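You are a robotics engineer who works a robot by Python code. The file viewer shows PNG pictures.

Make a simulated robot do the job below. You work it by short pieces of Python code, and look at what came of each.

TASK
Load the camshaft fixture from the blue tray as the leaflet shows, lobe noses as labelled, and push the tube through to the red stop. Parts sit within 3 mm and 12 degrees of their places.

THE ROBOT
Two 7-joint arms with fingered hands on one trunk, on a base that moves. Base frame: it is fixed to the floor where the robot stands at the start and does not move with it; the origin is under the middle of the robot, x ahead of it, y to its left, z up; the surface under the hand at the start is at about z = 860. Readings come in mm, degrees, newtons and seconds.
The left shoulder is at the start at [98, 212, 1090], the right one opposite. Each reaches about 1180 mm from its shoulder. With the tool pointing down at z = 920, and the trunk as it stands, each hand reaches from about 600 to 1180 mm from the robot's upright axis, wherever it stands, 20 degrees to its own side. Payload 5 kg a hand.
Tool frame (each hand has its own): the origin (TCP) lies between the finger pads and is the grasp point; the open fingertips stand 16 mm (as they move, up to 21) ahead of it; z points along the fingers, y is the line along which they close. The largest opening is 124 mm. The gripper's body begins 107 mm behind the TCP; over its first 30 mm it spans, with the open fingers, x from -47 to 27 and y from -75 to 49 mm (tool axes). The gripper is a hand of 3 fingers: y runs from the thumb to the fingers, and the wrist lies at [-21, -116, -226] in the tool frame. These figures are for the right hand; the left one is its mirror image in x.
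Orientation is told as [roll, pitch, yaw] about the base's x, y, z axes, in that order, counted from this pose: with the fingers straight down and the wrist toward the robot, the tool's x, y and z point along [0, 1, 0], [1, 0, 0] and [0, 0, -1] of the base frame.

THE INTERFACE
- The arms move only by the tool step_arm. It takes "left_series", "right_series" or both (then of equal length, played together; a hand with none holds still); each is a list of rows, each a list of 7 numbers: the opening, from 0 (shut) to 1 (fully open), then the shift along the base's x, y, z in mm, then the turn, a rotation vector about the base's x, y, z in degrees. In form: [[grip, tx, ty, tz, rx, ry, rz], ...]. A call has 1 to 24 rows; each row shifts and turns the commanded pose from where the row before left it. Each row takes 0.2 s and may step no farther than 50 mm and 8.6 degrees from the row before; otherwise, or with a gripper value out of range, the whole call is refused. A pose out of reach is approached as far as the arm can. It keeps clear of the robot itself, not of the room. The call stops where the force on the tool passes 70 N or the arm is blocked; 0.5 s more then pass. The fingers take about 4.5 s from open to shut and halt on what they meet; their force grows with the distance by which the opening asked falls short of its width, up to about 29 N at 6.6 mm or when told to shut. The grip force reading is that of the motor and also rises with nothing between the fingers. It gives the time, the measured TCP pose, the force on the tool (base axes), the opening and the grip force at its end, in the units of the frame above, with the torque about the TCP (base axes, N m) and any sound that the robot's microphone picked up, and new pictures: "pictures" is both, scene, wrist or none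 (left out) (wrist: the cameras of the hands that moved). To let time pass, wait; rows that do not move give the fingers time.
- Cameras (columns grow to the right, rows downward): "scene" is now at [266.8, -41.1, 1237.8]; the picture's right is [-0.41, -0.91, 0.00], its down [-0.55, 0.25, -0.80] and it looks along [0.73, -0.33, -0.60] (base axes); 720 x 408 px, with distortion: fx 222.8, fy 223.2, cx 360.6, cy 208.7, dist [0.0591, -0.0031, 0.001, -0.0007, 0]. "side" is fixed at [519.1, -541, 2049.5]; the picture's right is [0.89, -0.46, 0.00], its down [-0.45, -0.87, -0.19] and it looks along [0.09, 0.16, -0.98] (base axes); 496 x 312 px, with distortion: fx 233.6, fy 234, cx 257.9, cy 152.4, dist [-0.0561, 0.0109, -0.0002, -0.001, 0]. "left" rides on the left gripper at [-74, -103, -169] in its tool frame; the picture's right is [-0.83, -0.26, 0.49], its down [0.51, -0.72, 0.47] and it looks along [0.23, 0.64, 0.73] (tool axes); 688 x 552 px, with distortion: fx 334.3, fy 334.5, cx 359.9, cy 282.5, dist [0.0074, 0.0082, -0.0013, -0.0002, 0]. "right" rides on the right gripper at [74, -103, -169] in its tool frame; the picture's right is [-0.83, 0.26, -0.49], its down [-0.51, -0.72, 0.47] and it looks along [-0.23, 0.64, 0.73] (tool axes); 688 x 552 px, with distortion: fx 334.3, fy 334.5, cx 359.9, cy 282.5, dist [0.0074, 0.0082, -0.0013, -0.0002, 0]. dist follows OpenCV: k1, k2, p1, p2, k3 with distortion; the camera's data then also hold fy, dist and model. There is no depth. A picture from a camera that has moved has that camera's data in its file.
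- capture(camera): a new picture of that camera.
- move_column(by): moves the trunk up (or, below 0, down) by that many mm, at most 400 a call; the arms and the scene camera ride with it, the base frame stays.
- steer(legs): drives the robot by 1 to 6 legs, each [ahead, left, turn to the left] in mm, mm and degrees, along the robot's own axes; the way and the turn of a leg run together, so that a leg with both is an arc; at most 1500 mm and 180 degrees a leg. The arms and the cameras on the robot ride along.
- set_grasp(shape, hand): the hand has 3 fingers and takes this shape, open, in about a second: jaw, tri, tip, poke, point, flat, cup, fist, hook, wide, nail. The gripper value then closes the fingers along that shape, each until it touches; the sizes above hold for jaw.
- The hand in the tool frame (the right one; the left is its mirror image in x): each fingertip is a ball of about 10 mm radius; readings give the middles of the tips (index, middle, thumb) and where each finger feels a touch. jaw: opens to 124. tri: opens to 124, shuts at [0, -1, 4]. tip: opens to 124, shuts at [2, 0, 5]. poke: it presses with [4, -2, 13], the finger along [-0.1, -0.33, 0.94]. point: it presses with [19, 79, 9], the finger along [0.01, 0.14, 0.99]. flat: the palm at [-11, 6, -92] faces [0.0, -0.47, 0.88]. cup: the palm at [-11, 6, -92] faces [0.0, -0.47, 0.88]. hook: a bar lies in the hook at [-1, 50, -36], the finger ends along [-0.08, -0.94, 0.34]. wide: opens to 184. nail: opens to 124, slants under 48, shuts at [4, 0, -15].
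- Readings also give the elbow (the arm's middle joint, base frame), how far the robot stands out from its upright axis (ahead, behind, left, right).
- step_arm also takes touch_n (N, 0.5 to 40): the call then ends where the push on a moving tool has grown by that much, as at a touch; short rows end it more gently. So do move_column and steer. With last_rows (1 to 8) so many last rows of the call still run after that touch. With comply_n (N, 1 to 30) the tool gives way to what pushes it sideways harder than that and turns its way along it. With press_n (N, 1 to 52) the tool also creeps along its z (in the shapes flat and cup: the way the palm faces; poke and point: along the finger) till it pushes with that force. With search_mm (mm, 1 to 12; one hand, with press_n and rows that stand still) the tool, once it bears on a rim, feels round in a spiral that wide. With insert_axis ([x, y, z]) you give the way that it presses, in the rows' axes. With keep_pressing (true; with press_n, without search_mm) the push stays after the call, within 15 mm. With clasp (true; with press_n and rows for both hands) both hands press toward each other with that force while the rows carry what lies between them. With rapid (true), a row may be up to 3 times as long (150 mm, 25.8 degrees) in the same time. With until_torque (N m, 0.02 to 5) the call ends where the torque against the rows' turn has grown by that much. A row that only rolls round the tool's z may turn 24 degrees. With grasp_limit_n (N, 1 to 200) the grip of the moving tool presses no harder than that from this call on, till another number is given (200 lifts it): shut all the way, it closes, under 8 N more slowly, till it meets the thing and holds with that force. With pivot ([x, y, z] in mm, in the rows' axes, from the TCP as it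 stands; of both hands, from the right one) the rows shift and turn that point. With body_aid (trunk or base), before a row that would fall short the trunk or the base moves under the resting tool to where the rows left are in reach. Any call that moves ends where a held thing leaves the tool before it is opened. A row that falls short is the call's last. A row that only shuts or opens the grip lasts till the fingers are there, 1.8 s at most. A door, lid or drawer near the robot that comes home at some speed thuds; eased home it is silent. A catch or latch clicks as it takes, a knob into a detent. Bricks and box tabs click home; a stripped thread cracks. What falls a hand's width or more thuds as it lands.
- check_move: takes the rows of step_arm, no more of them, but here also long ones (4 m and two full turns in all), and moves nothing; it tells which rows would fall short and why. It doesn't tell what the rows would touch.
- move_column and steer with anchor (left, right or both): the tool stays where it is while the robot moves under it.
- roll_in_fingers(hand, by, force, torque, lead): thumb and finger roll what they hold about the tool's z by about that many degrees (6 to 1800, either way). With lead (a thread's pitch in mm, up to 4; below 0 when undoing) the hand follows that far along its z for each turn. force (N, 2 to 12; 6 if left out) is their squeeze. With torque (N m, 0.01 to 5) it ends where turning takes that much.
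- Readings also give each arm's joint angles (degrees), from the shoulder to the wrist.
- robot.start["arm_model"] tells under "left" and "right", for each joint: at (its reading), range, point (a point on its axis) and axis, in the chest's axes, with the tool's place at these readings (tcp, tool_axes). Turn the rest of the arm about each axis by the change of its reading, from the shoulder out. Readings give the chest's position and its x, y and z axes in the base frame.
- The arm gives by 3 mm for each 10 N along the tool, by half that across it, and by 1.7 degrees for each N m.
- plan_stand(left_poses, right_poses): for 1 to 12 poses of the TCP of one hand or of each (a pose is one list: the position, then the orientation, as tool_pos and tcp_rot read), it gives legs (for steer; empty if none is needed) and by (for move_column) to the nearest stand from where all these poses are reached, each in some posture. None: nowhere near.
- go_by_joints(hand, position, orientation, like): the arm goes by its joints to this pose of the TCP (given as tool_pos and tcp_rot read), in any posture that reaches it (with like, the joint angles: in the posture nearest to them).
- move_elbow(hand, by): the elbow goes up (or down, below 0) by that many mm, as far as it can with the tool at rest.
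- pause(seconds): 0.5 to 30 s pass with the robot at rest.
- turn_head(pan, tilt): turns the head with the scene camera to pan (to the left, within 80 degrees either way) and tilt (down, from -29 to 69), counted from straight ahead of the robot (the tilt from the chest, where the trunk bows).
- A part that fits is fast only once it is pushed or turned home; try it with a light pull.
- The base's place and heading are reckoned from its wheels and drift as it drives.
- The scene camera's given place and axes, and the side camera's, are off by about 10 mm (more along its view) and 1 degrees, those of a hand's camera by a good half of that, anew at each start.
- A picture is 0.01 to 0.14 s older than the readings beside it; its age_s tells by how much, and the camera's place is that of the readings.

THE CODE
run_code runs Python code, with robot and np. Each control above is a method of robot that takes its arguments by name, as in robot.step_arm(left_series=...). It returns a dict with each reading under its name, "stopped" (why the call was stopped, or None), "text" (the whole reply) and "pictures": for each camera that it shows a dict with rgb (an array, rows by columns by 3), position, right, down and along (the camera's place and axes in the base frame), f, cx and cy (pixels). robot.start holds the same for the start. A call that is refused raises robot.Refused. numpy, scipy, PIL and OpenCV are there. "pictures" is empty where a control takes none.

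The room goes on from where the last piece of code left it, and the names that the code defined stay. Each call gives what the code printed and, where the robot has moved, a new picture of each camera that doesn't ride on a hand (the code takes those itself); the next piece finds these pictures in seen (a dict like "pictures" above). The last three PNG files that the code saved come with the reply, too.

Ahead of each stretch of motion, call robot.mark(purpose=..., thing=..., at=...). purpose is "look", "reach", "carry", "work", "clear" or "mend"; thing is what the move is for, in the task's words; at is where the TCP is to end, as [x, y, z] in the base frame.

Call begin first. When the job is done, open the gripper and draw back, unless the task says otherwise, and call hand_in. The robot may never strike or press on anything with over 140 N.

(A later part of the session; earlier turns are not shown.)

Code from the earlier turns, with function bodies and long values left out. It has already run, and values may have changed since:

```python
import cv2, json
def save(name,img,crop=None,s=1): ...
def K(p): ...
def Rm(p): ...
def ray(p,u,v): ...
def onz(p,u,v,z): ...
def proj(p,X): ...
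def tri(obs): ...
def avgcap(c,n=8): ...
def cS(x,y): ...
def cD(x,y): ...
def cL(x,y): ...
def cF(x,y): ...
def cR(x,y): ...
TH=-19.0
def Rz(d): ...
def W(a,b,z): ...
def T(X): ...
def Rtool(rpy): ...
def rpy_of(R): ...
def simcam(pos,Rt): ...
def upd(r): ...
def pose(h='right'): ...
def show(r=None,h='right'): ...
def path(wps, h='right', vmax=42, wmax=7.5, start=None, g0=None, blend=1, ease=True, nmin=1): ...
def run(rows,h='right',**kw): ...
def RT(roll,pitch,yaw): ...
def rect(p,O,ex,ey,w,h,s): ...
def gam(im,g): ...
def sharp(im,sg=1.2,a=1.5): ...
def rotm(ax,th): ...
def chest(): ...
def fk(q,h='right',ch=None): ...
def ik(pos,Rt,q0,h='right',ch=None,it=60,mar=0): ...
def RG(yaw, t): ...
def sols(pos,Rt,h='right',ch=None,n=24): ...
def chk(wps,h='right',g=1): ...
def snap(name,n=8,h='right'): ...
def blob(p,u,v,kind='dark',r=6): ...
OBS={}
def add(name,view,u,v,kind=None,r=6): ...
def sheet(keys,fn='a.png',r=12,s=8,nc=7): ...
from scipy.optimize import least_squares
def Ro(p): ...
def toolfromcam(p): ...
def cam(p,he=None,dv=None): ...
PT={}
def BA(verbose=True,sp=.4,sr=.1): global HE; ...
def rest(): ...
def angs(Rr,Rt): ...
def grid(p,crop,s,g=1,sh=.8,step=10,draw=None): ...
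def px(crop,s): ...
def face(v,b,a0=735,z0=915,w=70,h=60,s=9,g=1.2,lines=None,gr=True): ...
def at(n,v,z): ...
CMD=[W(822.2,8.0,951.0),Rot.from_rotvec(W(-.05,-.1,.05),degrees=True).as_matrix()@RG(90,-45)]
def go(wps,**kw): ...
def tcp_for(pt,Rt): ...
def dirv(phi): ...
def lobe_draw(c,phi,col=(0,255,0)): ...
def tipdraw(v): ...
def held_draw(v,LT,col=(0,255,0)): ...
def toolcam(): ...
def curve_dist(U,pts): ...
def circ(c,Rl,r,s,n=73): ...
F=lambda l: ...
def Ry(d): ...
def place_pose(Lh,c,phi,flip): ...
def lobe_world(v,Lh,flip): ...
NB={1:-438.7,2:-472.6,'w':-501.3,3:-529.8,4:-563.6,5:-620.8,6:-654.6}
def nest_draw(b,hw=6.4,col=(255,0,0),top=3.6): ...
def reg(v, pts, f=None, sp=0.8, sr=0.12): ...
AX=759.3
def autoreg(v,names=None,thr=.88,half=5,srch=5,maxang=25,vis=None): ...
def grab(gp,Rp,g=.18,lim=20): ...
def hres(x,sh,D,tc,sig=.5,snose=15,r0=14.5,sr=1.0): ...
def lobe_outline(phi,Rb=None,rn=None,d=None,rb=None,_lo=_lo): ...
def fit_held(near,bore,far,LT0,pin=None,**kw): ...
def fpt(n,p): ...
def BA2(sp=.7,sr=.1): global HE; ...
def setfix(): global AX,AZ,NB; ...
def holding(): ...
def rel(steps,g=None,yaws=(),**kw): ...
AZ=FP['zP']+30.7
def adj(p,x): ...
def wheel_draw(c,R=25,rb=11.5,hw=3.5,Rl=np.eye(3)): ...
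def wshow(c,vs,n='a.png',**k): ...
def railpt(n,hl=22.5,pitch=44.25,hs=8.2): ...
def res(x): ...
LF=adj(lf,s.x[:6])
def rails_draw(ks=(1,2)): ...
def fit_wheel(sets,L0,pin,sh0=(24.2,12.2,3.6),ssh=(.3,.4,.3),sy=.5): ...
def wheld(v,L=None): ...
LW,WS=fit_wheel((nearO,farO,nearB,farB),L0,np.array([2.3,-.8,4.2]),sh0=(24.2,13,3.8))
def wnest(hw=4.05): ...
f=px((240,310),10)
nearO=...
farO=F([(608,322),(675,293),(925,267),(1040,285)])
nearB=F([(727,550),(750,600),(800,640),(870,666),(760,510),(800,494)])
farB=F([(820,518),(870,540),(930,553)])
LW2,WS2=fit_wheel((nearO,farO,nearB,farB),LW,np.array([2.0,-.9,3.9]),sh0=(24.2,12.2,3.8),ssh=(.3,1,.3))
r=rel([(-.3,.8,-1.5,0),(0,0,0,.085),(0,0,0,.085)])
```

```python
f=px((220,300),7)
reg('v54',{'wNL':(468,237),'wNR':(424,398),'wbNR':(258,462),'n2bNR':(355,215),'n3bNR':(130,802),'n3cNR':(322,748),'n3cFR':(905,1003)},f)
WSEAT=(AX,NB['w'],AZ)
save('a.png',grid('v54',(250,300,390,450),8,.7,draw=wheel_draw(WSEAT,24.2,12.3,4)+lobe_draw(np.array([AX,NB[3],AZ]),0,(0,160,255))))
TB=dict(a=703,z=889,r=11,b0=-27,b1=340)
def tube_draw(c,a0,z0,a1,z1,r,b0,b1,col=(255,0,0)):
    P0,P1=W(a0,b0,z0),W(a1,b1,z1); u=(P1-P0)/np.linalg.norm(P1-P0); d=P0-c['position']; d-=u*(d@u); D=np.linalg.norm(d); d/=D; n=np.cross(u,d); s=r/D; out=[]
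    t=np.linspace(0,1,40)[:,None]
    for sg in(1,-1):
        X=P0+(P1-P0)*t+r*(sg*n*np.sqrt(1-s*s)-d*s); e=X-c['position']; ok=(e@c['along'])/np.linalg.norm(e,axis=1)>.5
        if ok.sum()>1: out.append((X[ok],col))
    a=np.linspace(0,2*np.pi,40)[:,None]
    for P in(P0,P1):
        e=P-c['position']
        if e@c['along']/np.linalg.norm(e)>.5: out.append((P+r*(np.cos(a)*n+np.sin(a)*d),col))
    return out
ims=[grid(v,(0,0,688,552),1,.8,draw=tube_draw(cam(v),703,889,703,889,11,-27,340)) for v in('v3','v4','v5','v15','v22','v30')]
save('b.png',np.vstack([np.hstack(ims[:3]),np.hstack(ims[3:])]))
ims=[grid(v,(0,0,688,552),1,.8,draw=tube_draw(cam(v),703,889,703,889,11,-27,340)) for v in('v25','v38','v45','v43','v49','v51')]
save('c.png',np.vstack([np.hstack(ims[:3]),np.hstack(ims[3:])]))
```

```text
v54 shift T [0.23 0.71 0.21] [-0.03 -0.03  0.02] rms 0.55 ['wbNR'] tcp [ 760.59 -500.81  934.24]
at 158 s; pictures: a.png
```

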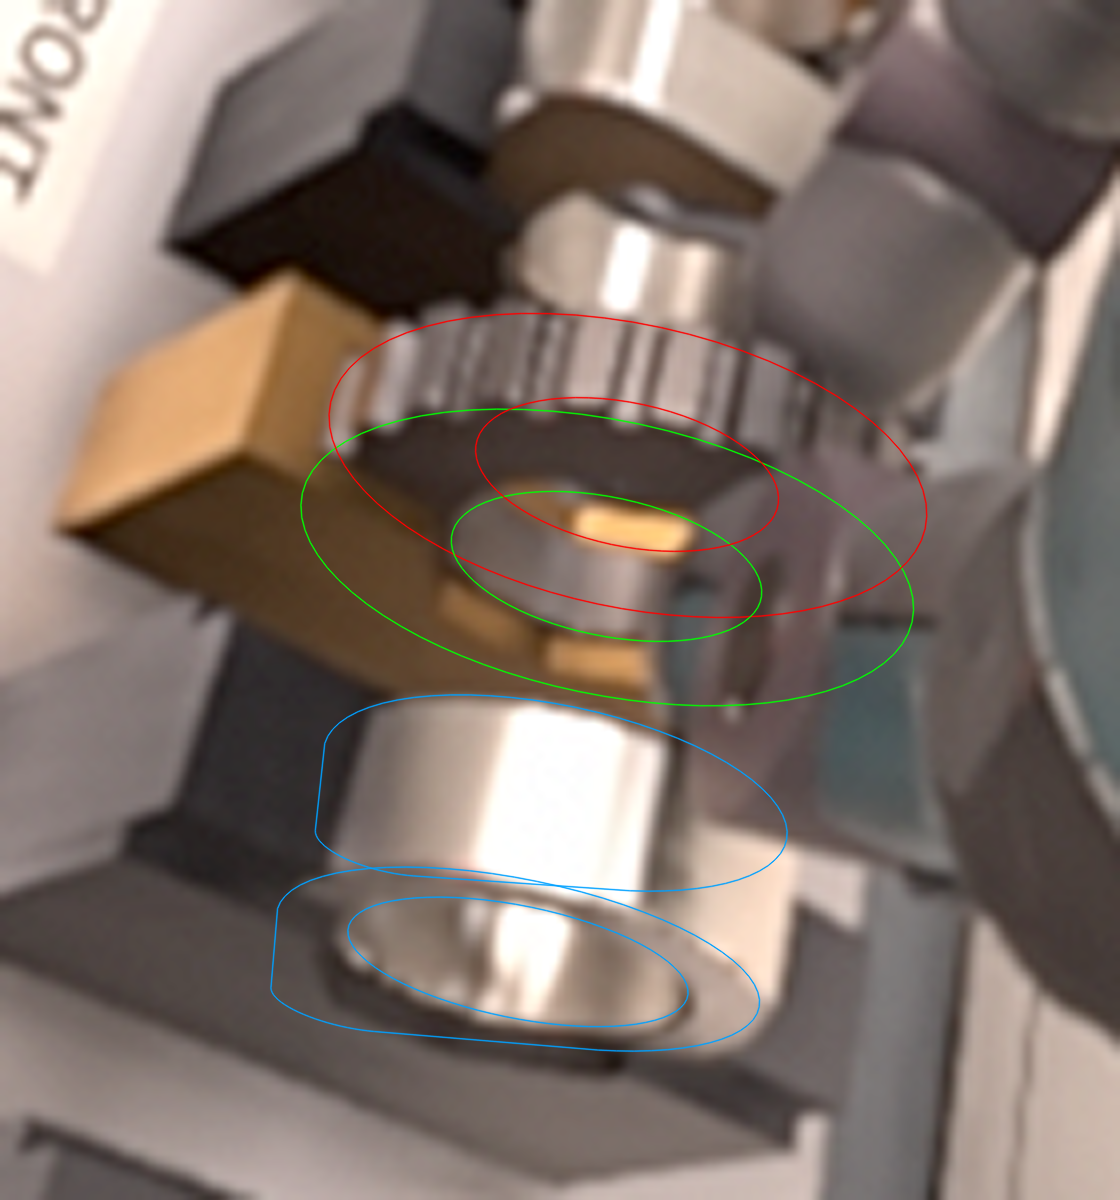

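```python
def sheet(n,vs,p=(703,889,703,889,11,-27,340)):
    ims=[grid(v,(0,0,688,552),1,.8,draw=tube_draw(cam(v) if isinstance(v,str) else v,*p)) for v in vs]
    save(n,np.vstack([np.hstack(ims[:2]),np.hstack(ims[2:])]))
sheet('a.png',['v3','v5','v15','v22']); sheet('b.png',['v25','v38','v45','v30']); sheet('c.png',['v43','v49','v51',LF])
```

```text
at 158 s; pictures: a.png, b.png, c.png
```

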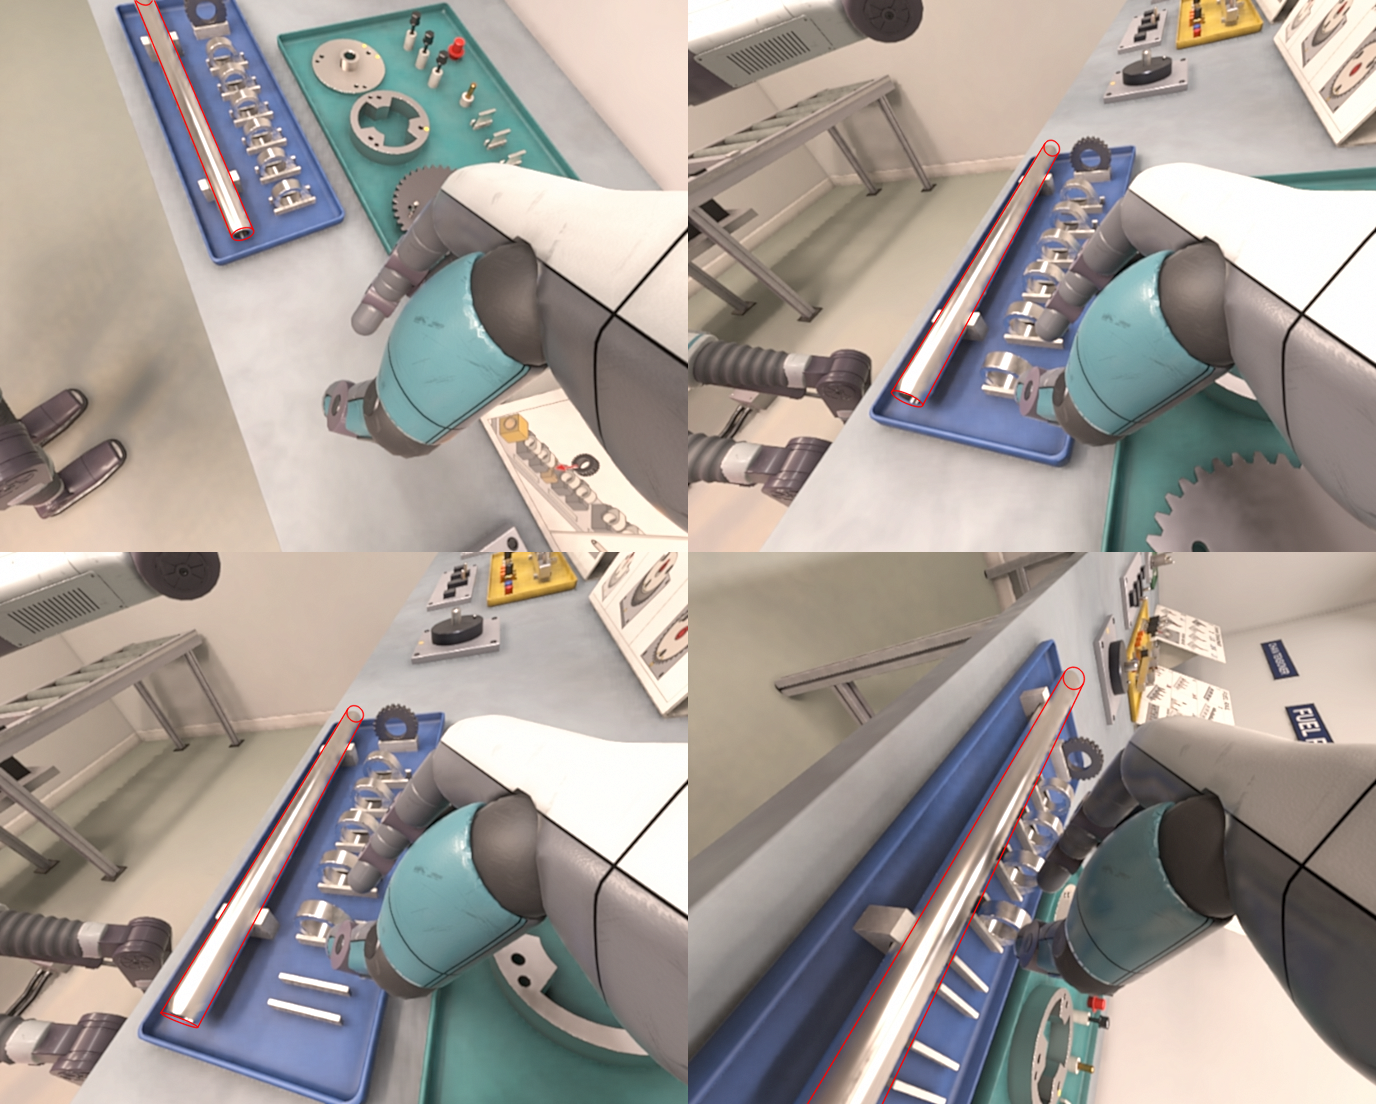

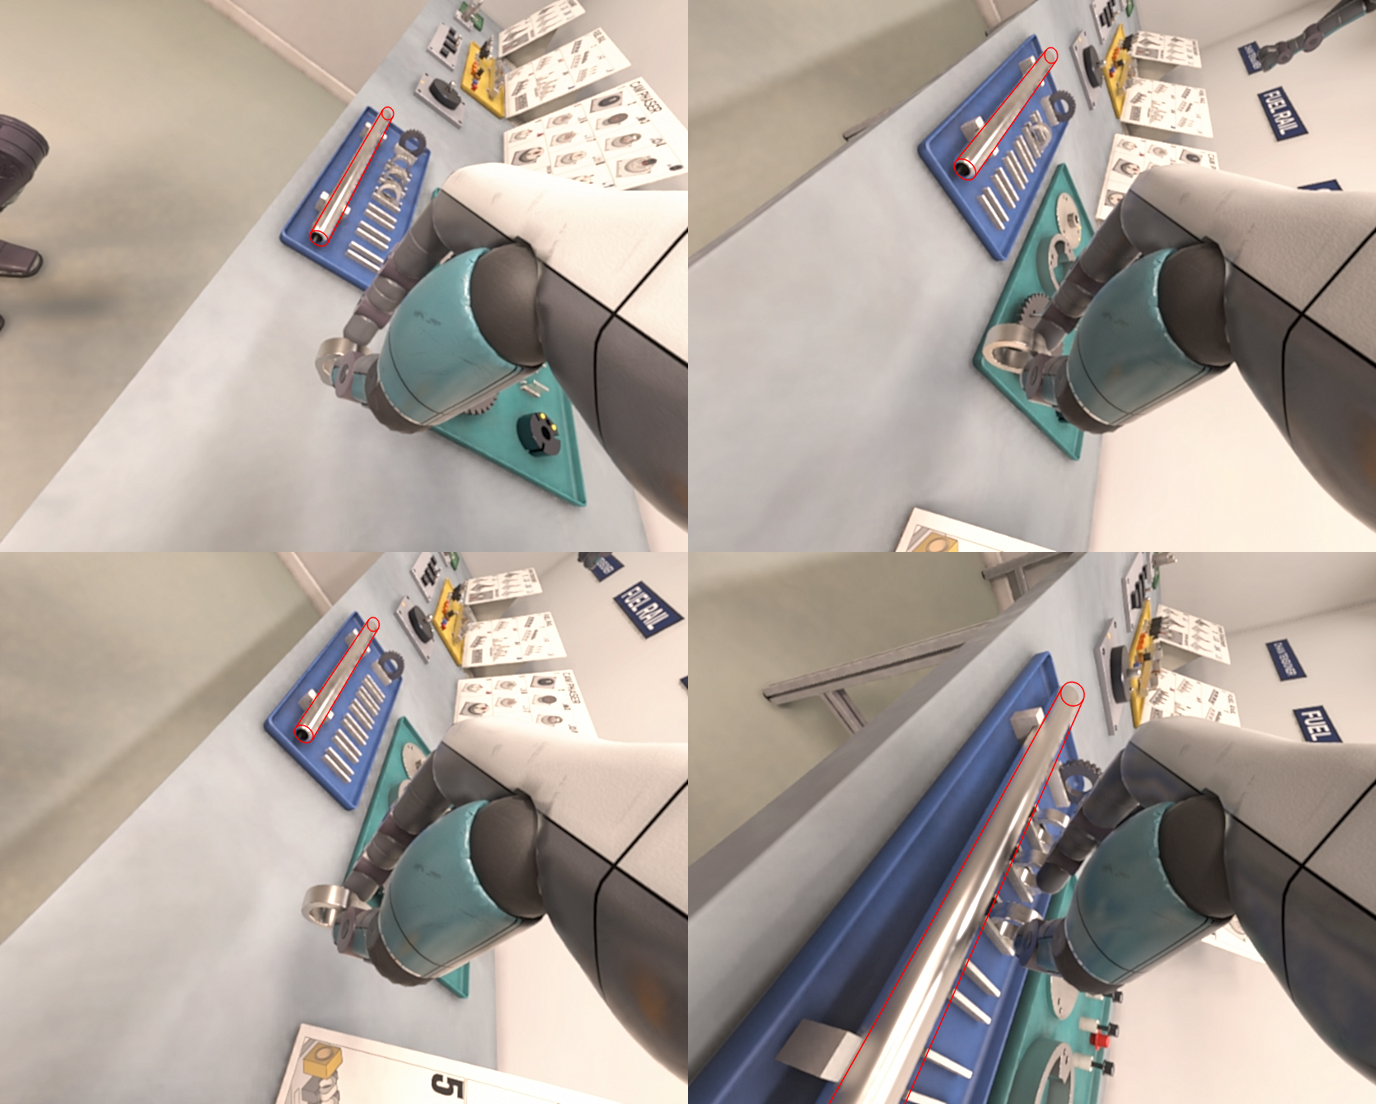

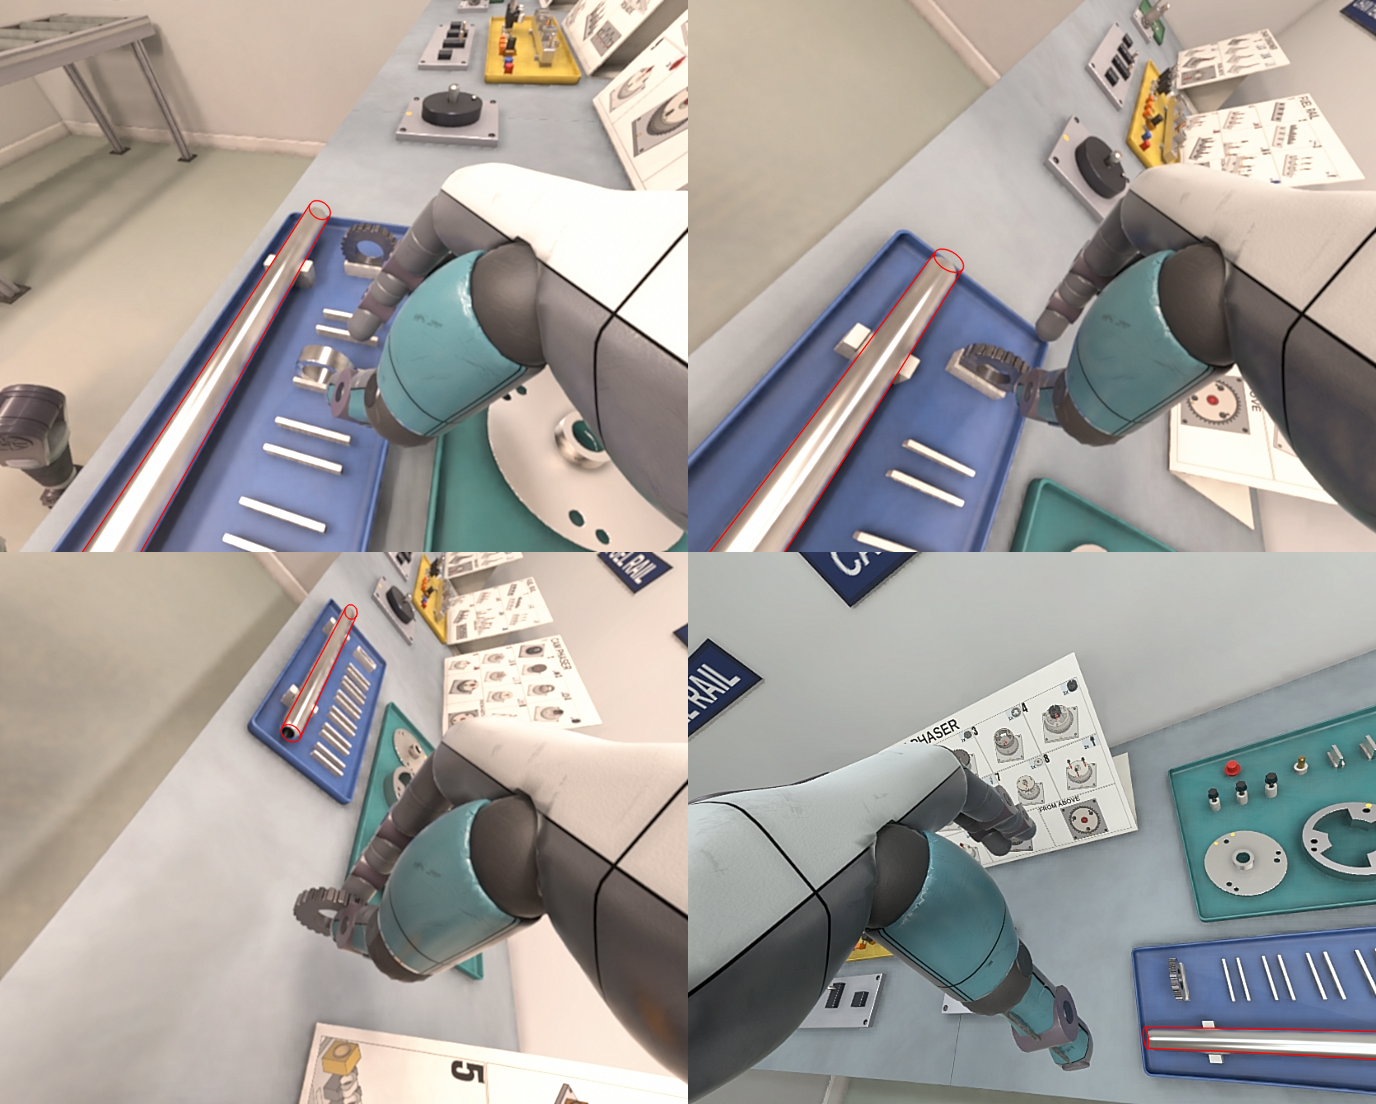

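```python
from scipy.ndimage import map_coordinates, gaussian_filter1d
def sil(c,P0,P1,r,ts):
    u=(P1-P0)/np.linalg.norm(P1-P0); d=P0-c['position']; d=d-u*(d@u); D=np.linalg.norm(d); d/=D; n=np.cross(u,d); s=r/D
    return [P0+(P1-P0)*ts[:,None]+r*(sg*n*np.sqrt(1-s*s)-d*s) for sg in(1,-1)],n
def tube_edges(c,P0,P1,r,chan,ts=np.linspace(.04,.96,50),rng=4,thr=6):
    (A,B),n=sil(c,P0,P1,r,ts); out=[]
    for X,sg in((A,1),(B,-1)):
        for x in X:
            e=x-c['position']
            if e@c['along']/np.linalg.norm(e)<.55: continue
            u=proj(c,x)[0]; t=proj(c,x+(P1-P0)*.002)[0]-u; m=np.array([-t[1],t[0]]); m/=np.linalg.norm(m)
            if m@(proj(c,x+sg*n)[0]-u)<0: m=-m
            if not(8<u[0]<c['rgb'].shape[1]-8 and 8<u[1]<c['rgb'].shape[0]-8): continue
            s=np.arange(-rng-1,rng+1.01,.1); pr=map_coordinates(chan,[u[1]+s*m[1],u[0]+s*m[0]],order=1); g=gaussian_filter1d(pr,6,order=1)*10
            i=g[10:-10].argmax()+10
            if g[i]>thr and 10<i<len(s)-11: out.append((u+s[i]*m,sg))
    return out
def line_res(c,E,P0,P1,r):
    u=(P1-P0)/np.linalg.norm(P1-P0); o=[]
    for (uv,sg) in E:
        d=ray(c,*uv); n=np.cross(d,u); n/=np.linalg.norm(n); o.append(abs((P0-c['position'])@n)-r)
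    return np.array(o)
cs={v:cam(v) for v in('v3','v5','v15','v22','v30','v43','v49')}; cs['LF']=LF
ED={v:tube_edges(c,W(703,-27,889),W(703,340,889),11,c['rgb'][...,2].astype(float)-c['rgb'][...,0]) for v,c in cs.items()}
RAYS={v:np.array([ray(cs[v],*uv) for uv,sg in E]) for v,E in ED.items()}
def lr(o,D,P0,P1,r):
    u=(P1-P0)/np.linalg.norm(P1-P0); n=np.cross(D,u); n/=np.linalg.norm(n,axis=1)[:,None]; return np.abs(n@(P0-o))-r
fr=lambda x:np.concatenate([lr(cs[v]['position'],RAYS[v],W(x[0],-27,x[1]),W(x[2],340,x[3]),x[4]) for v in cs])
s=least_squares(fr,[703,889,703,889,11],loss='soft_l1',f_scale=.3); print(s.x,np.median(abs(s.fun)),{v:len(E) for v,E in ED.items()}); TX=s.x
def along_view(c,P,u,L,w,s=8,g=.9):
    # picture on the plane through the axis that faces the camera
    d=P-c['position']; d=d-u*(d@u); d/=np.linalg.norm(d); n=np.cross(u,d); q=dict(c); q['rgb']=sharp(gam(c['rgb'],g),1,.6)
    im=rect(q,P-n*w/2,u,n,L,w,s)
    for k in range(0,L,5):
        for y in(-11,0,11): cv2.drawMarker(im,(int(k*s),int((w/2+y)*s)),(255,0,0),cv2.MARKER_CROSS,9 if k%10==0 else 4,1)
    return im
ims=[along_view(cs[v],W(TX[0],-40,TX[1]),W(0,1,0),60,36) for v in('v5','v15')]+[along_view(cam('v16'),W(TX[0],-40,TX[1]),W(0,1,0),60,36)]
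ims2=[along_view(cs[v],W(TX[2],295,TX[3]),W(0,1,0),60,36) for v in('LF','v49')]+[along_view(cam('v50'),W(TX[2],295,TX[3]),W(0,1,0),60,36)]
save('a.png',np.hstack([np.vstack(ims),np.vstack(ims2)]))
ims=[face(v,-382.2,729,936,60,60,9,.8) for v in('v0','v2','v10','v3')]
save('b.png',np.vstack([np.hstack(ims[:2]),np.hstack(ims[2:])]))
ims=[]
for v in('v2','v10','v11','v18','v17','v1'):
    x,y=proj(cam(v),W(AX,-385,AZ))[0].round().astype(int); x=min(max(x,50),638); y=min(max(y,50),502); ims.append(grid(v,(x-50,y-50,x+50,y+50),4,.8))
save('c.png',np.vstack([np.hstack(ims[:3]),np.hstack(ims[3:])]))
```

```text
[701.53 888.97 701.12 889.2   10.17] 0.404764432341163 {'v3': 90, 'v5': 93, 'v15': 96, 'v22': 71, 'v30': 59, 'v43': 73, 'v49': 39, 'LF': 53}
at 158 s; pictures: a.png, b.png, c.png
```

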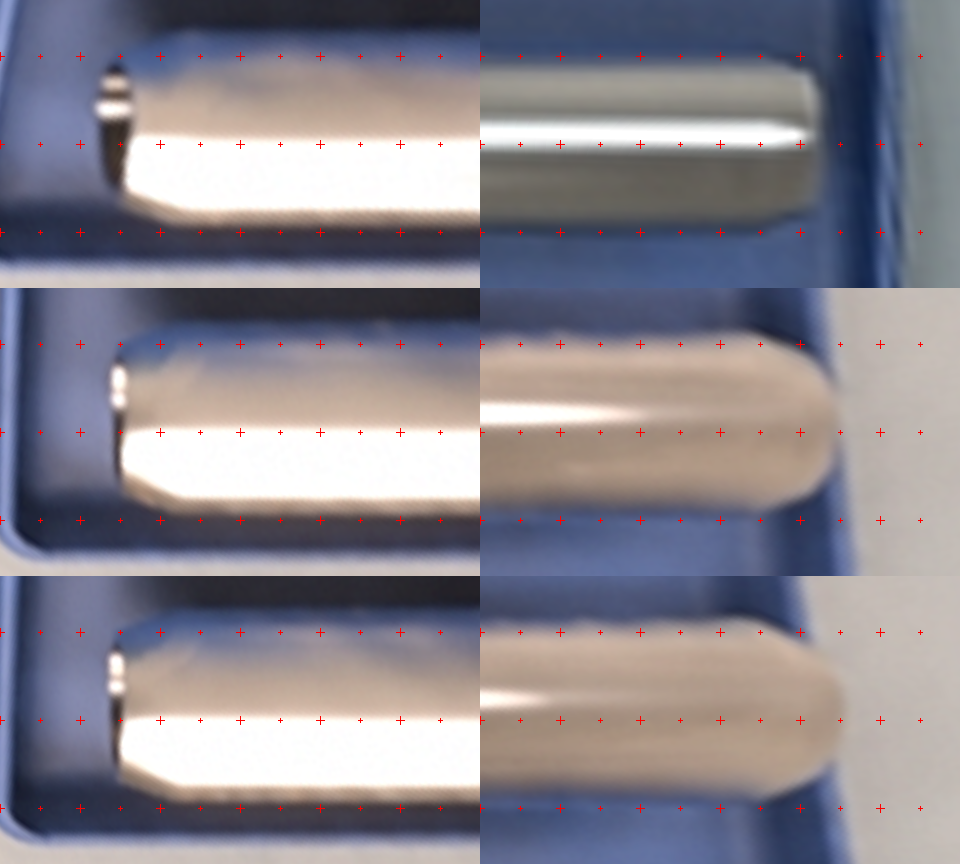

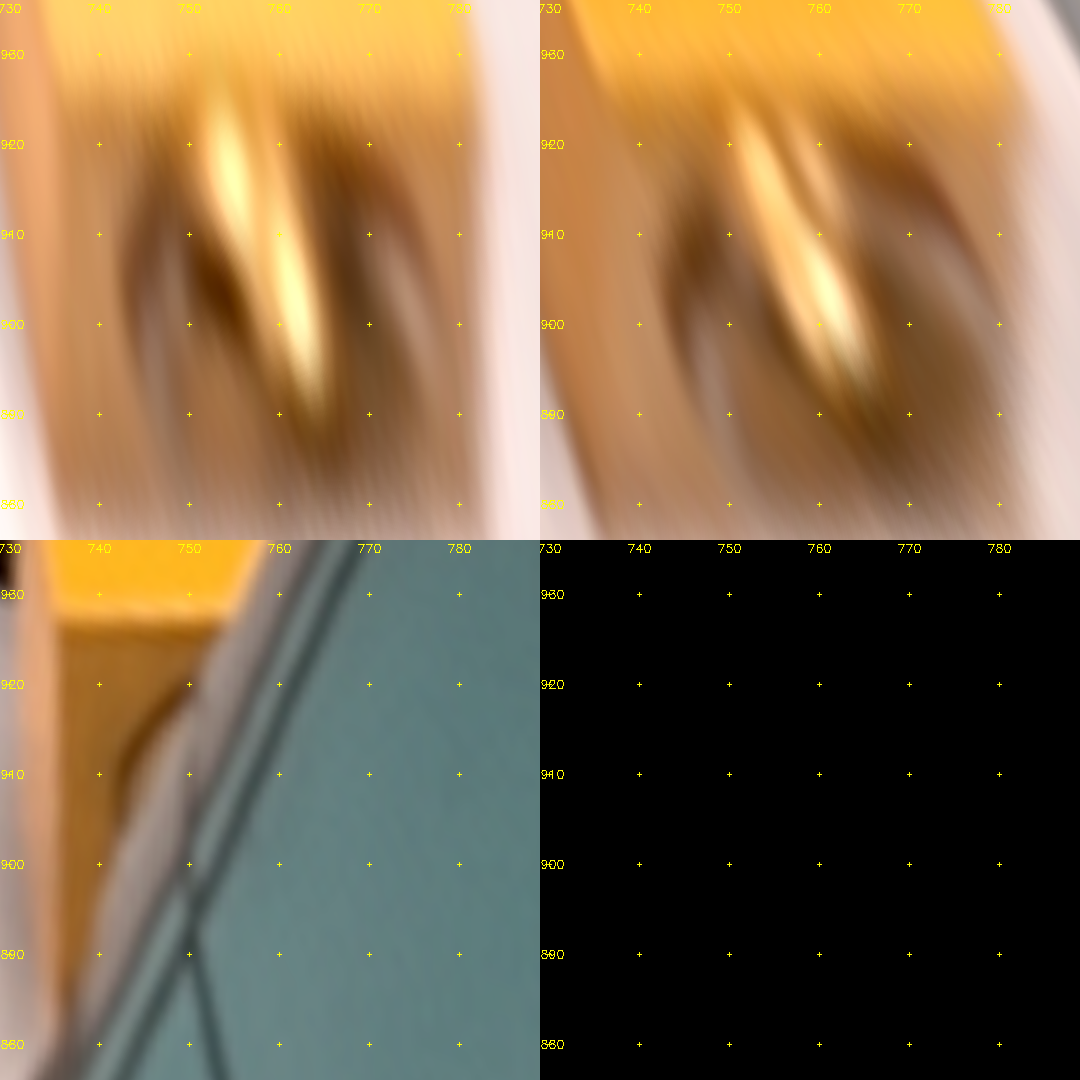

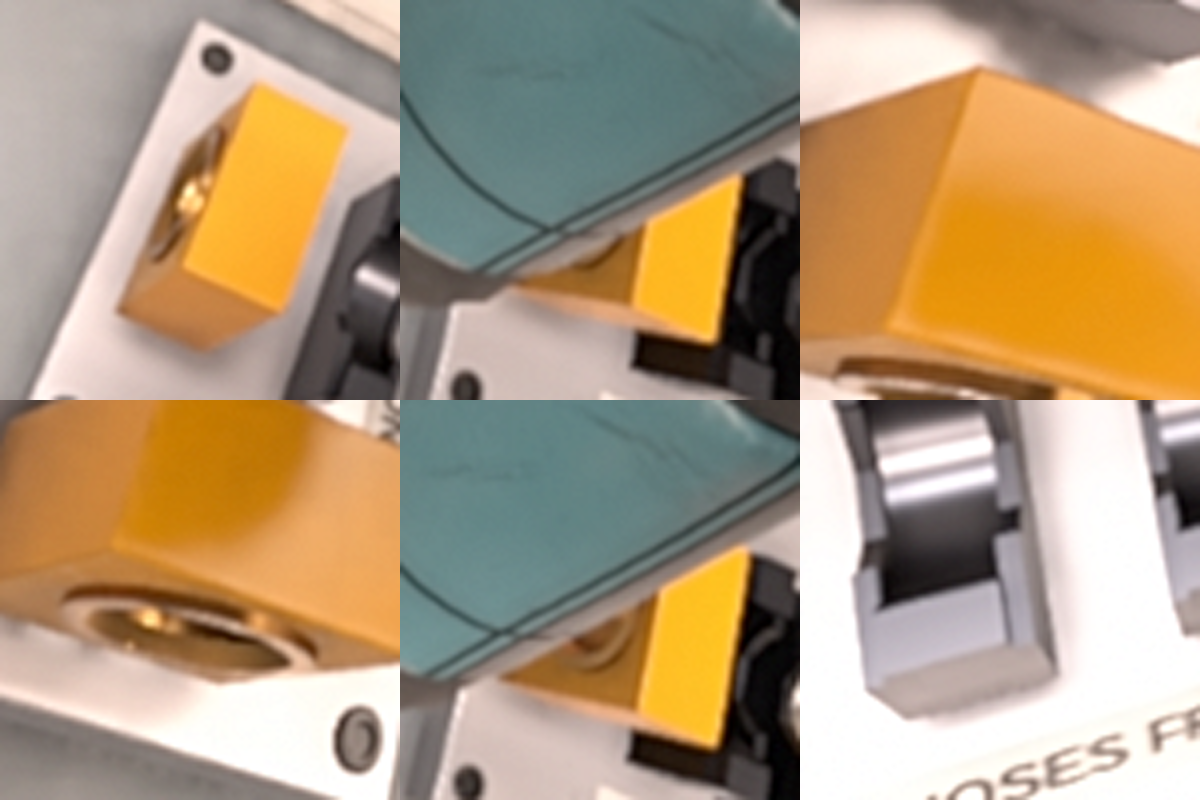

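```python
def sect(c,b,a0,a1,z,s=8,L=30):
    q=dict(c); q['rgb']=sharp(gam(c['rgb'],.7),1,.6); im=rect(q,W(a0,b+L,z),W(1,0,0),W(0,-1,0),a1-a0,L,s)
    for a in range(a0,a1,5):
        cv2.line(im,((a-a0)*s,0),((a-a0)*s,14 if a%10==0 else 7),(255,0,0),1)
        if a%10==0: cv2.putText(im,str(a),((a-a0)*s-12,28),0,.4,(255,0,0),1)
    return im
ims=[]
for v,b in(('v49',200),('v43',130),('v30',130),('v22',100),('v15',60)):
    c=cam(v); print(v,T(c['position'])); ims.append(sect(c,b,630,780,876,L=24))
save('a.png',np.vstack(ims))
```

```text
v49 [ 671.33  194.1  1085.57]
v43 [ 824.63   84.76 1080.35]
v30 [584.59  43.1  987.44]
v22 [581.79  -3.3  996.86]
v15 [ 864.71  -48.68 1070.14]
at 158 s; pictures: a.png
```

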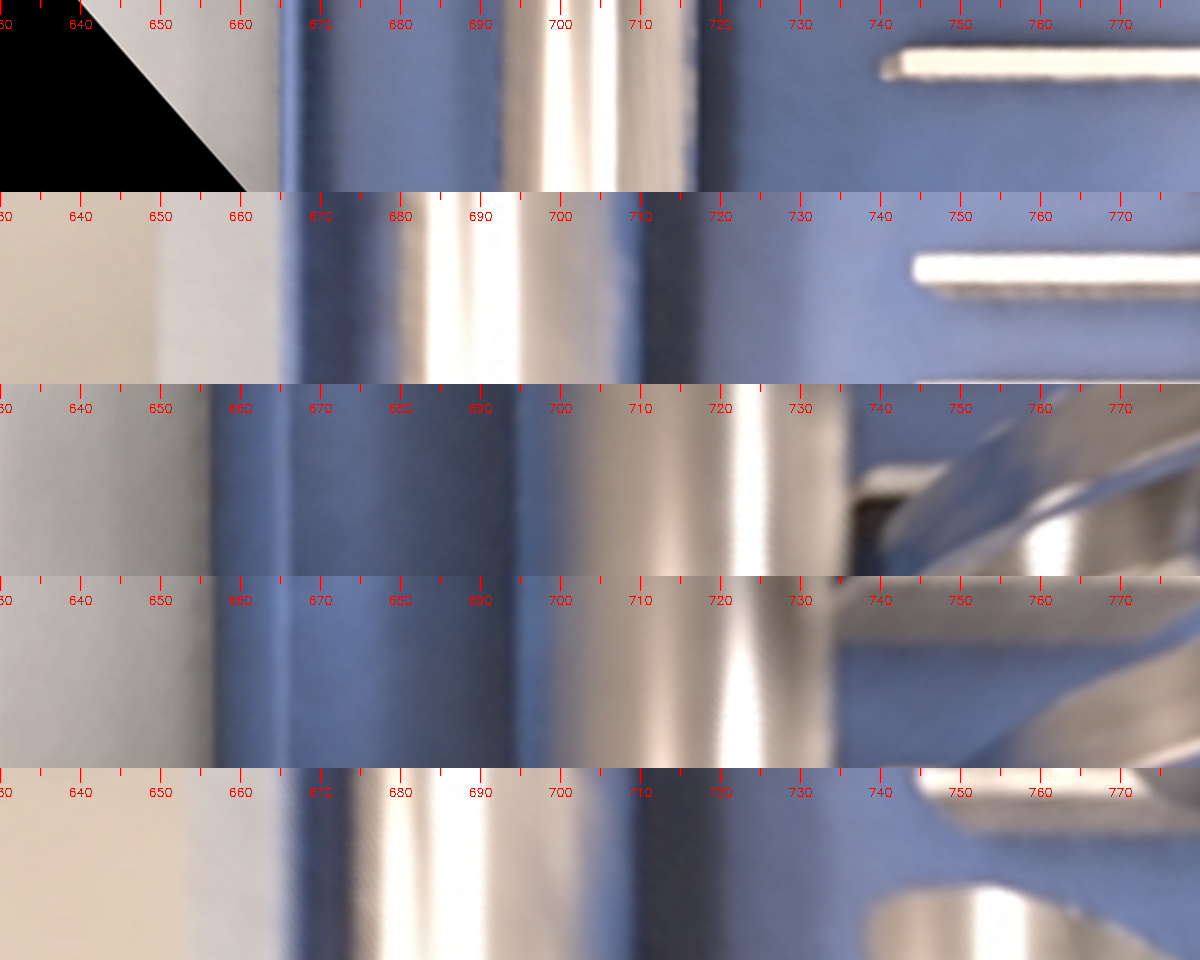

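```python
Rt8=RT(0,8,0); print(np.round(Rz(-TH)@Rt8,2))
TG=np.array([0,-.5,2.0])
def ttcp(a,b,z,Rt=Rt8): return W(a,b,z)-Rt@TG
p0=CMD[0]+[0,0,55]
wps=[(p0,CMD[1]),(W(715,100,975),Rt8),(ttcp(702,169,925),Rt8),(ttcp(702,169,887),Rt8),(ttcp(705,160,920),Rt8),(ttcp(AX,-171,AZ),Rt8),(ttcp(AX,-349,AZ),Rt8),(ttcp(AX,-140,AZ),Rt8)]
print(chk(wps,g=.3)['text'][:500])
```

```text
[[ 0.    0.99 -0.14]
 [ 1.    0.   -0.  ]
 [ 0.   -0.14 -0.99]]
every row is in reach
right fingertips at the last pose, as now bent (base frame): [[684.0, -380.0, 901.0], [675.0, -394.0, 978.0], [658.0, -374.0, 907.0]]
at 158 s; pictures: scene, side
```

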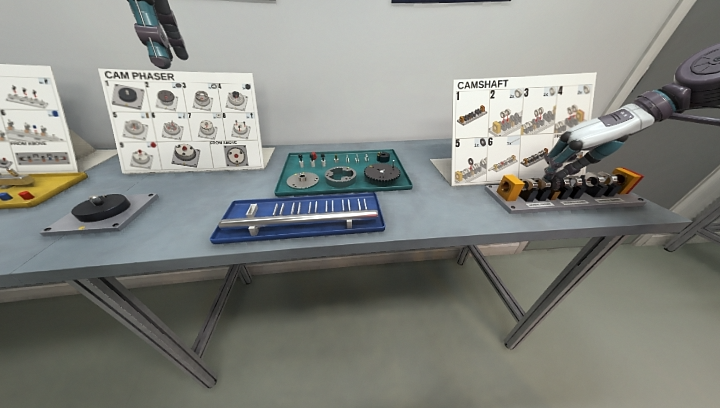

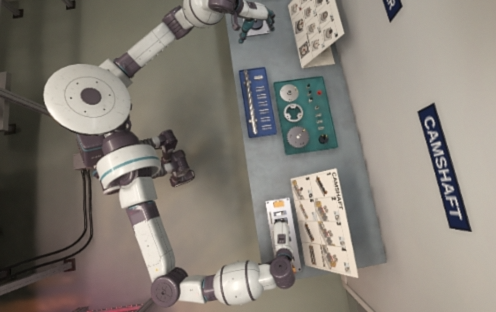

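```python
robot.mark(purpose='clear',thing='toothed wheel',at=[float(x) for x in CMD[0]+W(-4,5,56)])
r=rel([(0,.3,4),(0,.3,9),(-1,1,18,.12),(-2,2,17,.16),(-1,1.4,8,.2)])
snap('v55'); autoreg('v55',names=[n for n in PT if PT[n][1]<-300])
save('a.png',grid('v55',(150,220,410,500),4,.7,draw=wheel_draw(WSEAT,24.2,12.3,4)+sum([lobe_draw(np.array([AX,NB[k],AZ]),ph,(0,160,255)) for k,ph in((1,-120),(2,-120),(3,0),(4,0))],[])))
save('b.png',grid('v55',(150,220,410,500),4,.7))
```

```text
t 159.2 stop None | T [ 756.15 -495.31  989.8 ] rpyT [-13.9  -4.6  83.9] | F(T) [ 0.6  -0.22 -0.8 ] M(T) [ 0.02 -0.    0.02] open 23.8 gf 0.1
   q [-43.2, 81.3, 95.2, 85.9, 125.0, -83.5, -79.0] tips [[2.2, 22.2, 4.9], [-13.0, -3.9, -56.2], [0.4, -22.7, 4.0]] elbow [ 281.98 -633.09 1085.8 ]
    right joints allow a turn about the tool's z of [180.0, -60.0]
   rest [ 757.23 -495.31  990.83] cmd [ 756.16 -495.21  989.96]
v55 shift T [ 0.13 -1.   -0.83] [ 0.03 -0.03 -0.04] rms 2.38 ['n4tFR', 'n3bFL', 'n4bFR', 'n4bNR', 'n4cFR', 'wNL'] tcp [ 757.36 -496.31  990.  ]
   marks 8
v55 shift T [-0.08 -0.88 -0.51] [-0.04 -0.01 -0.07] rms 0.46 [] tcp [ 757.15 -496.19  990.33]
at 159 s; pictures: scene, side, a.png, b.png
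```

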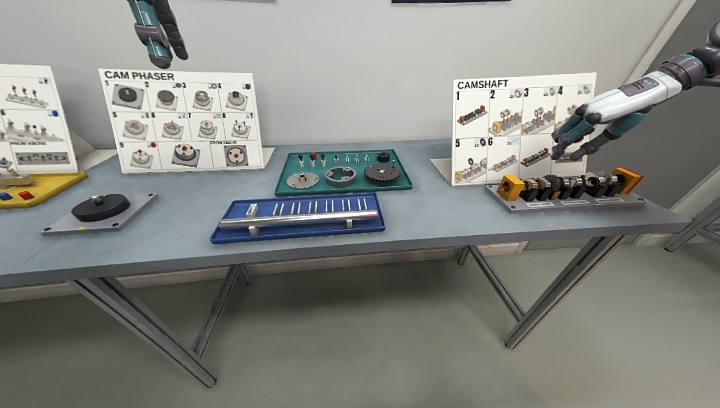

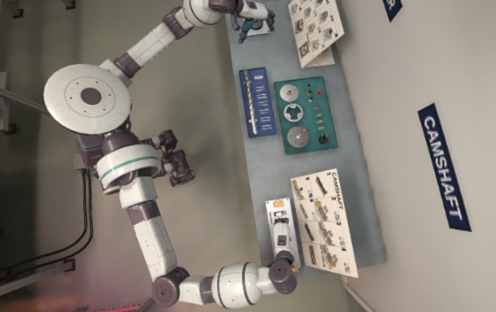

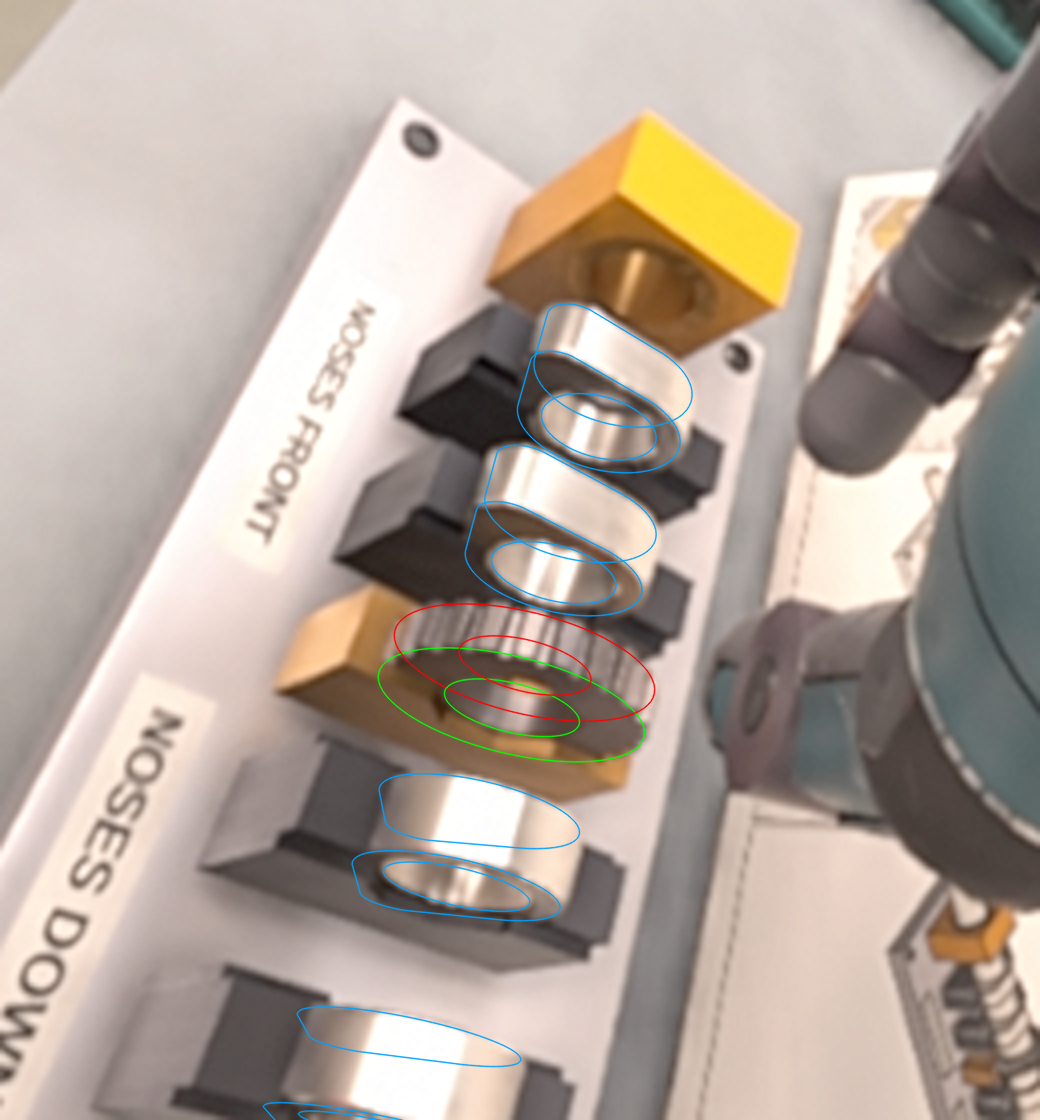

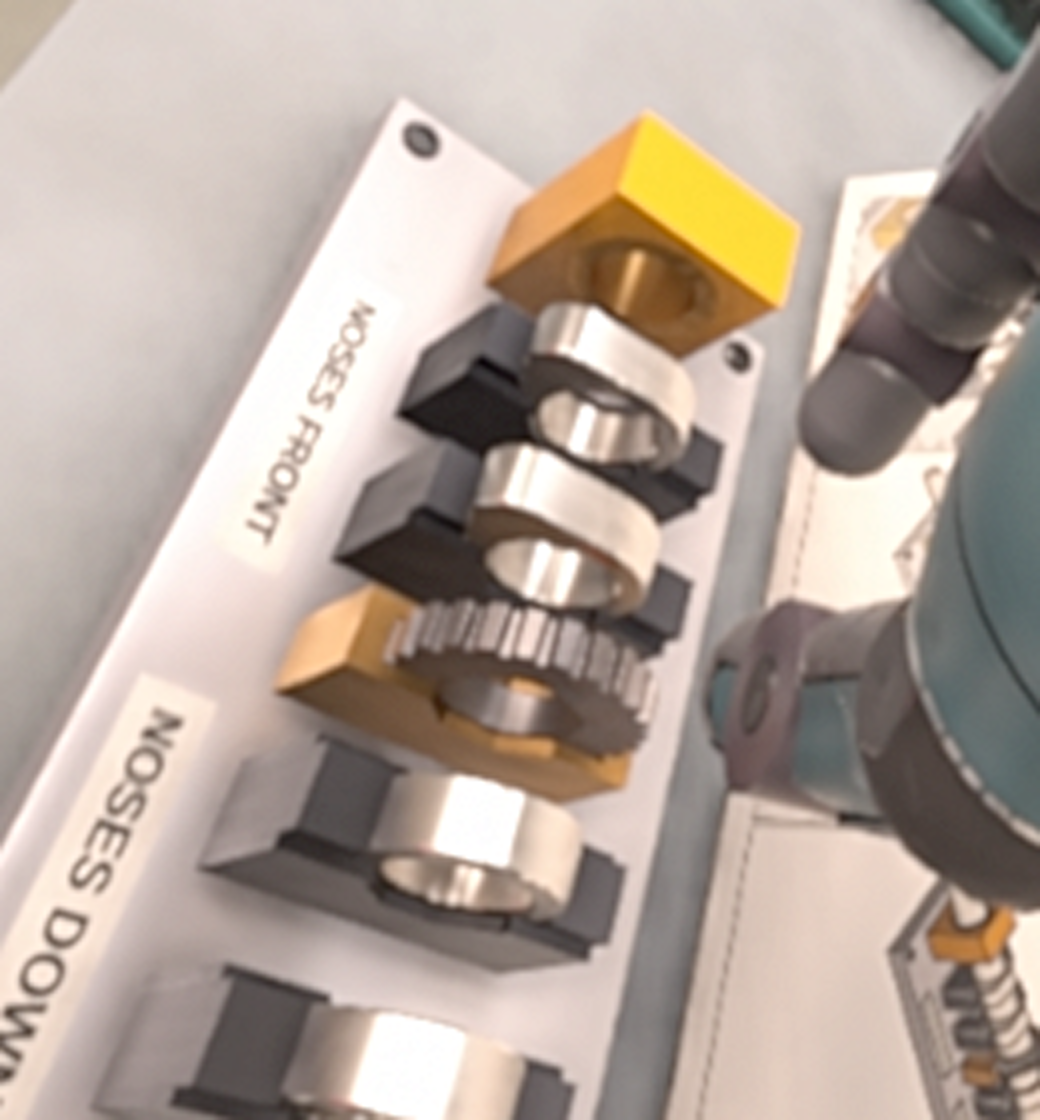

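```python
tgp=ttcp(702,169,887)
robot.mark(purpose='reach',thing='tube',at=[float(x) for x in tgp])
r=upd(robot.set_grasp(shape='jaw',hand='right')); show(r)
r=go([(W(712,90,975),RT(0,8,4),.29),(tgp+W(1,-12,58),Rt8,.29),(tgp+[0,0,36],Rt8,.29,20)],hold=1)
snap('v56'); lf2=avgcap('left',8)
c=cam('v56')
save('a.png',grid('v56',(0,0,688,552),2,.8,draw=tube_draw(c,702,887,702,887,12,-18,328)+tipdraw('v56')+rails_draw((1,2,3,4,5,6))))
```

```text
t 160.1 stop None | T [ 756.15 -494.99  989.7 ] rpyT [-13.9  -4.6  83.9] | F(T) [-0.03  0.09  0.1 ] M(T) [0.05 0.02 0.  ] open 113.6 gf 0.1
   q [-43.1, 81.3, 95.2, 86.0, 125.0, -83.5, -79.0] tips [[8.6, 66.2, 4.9], [-15.6, 62.8, 5.5], [0.3, -72.6, 2.1]] elbow [ 281.96 -634.26 1085.3 ]
t 164.4 stop None | T [701.59 169.97 924.5 ] rpyT [-0.2  7.7  0.1] | F(T) [-0.67  0.4   0.  ] M(T) [ 0.   -0.01 -0.01] open 35.2 gf 0.0
   q [-43.7, 141.6, 88.1, 114.6, 69.8, -93.1, 94.0] tips [[8.2, 27.5, 4.1], [-16.8, 27.4, 5.9], [-0.2, -29.2, 4.1]] elbow [ 623.28 -294.32 1153.7 ]
    right joints allow a turn about the tool's z of [20.0, -150.0]
   rest [702.37 169.06 923.2 ] err [-0.4   0.06 -1.71] [-0.14 -0.22  0.31]
at 164 s; pictures: scene, side, a.png
```

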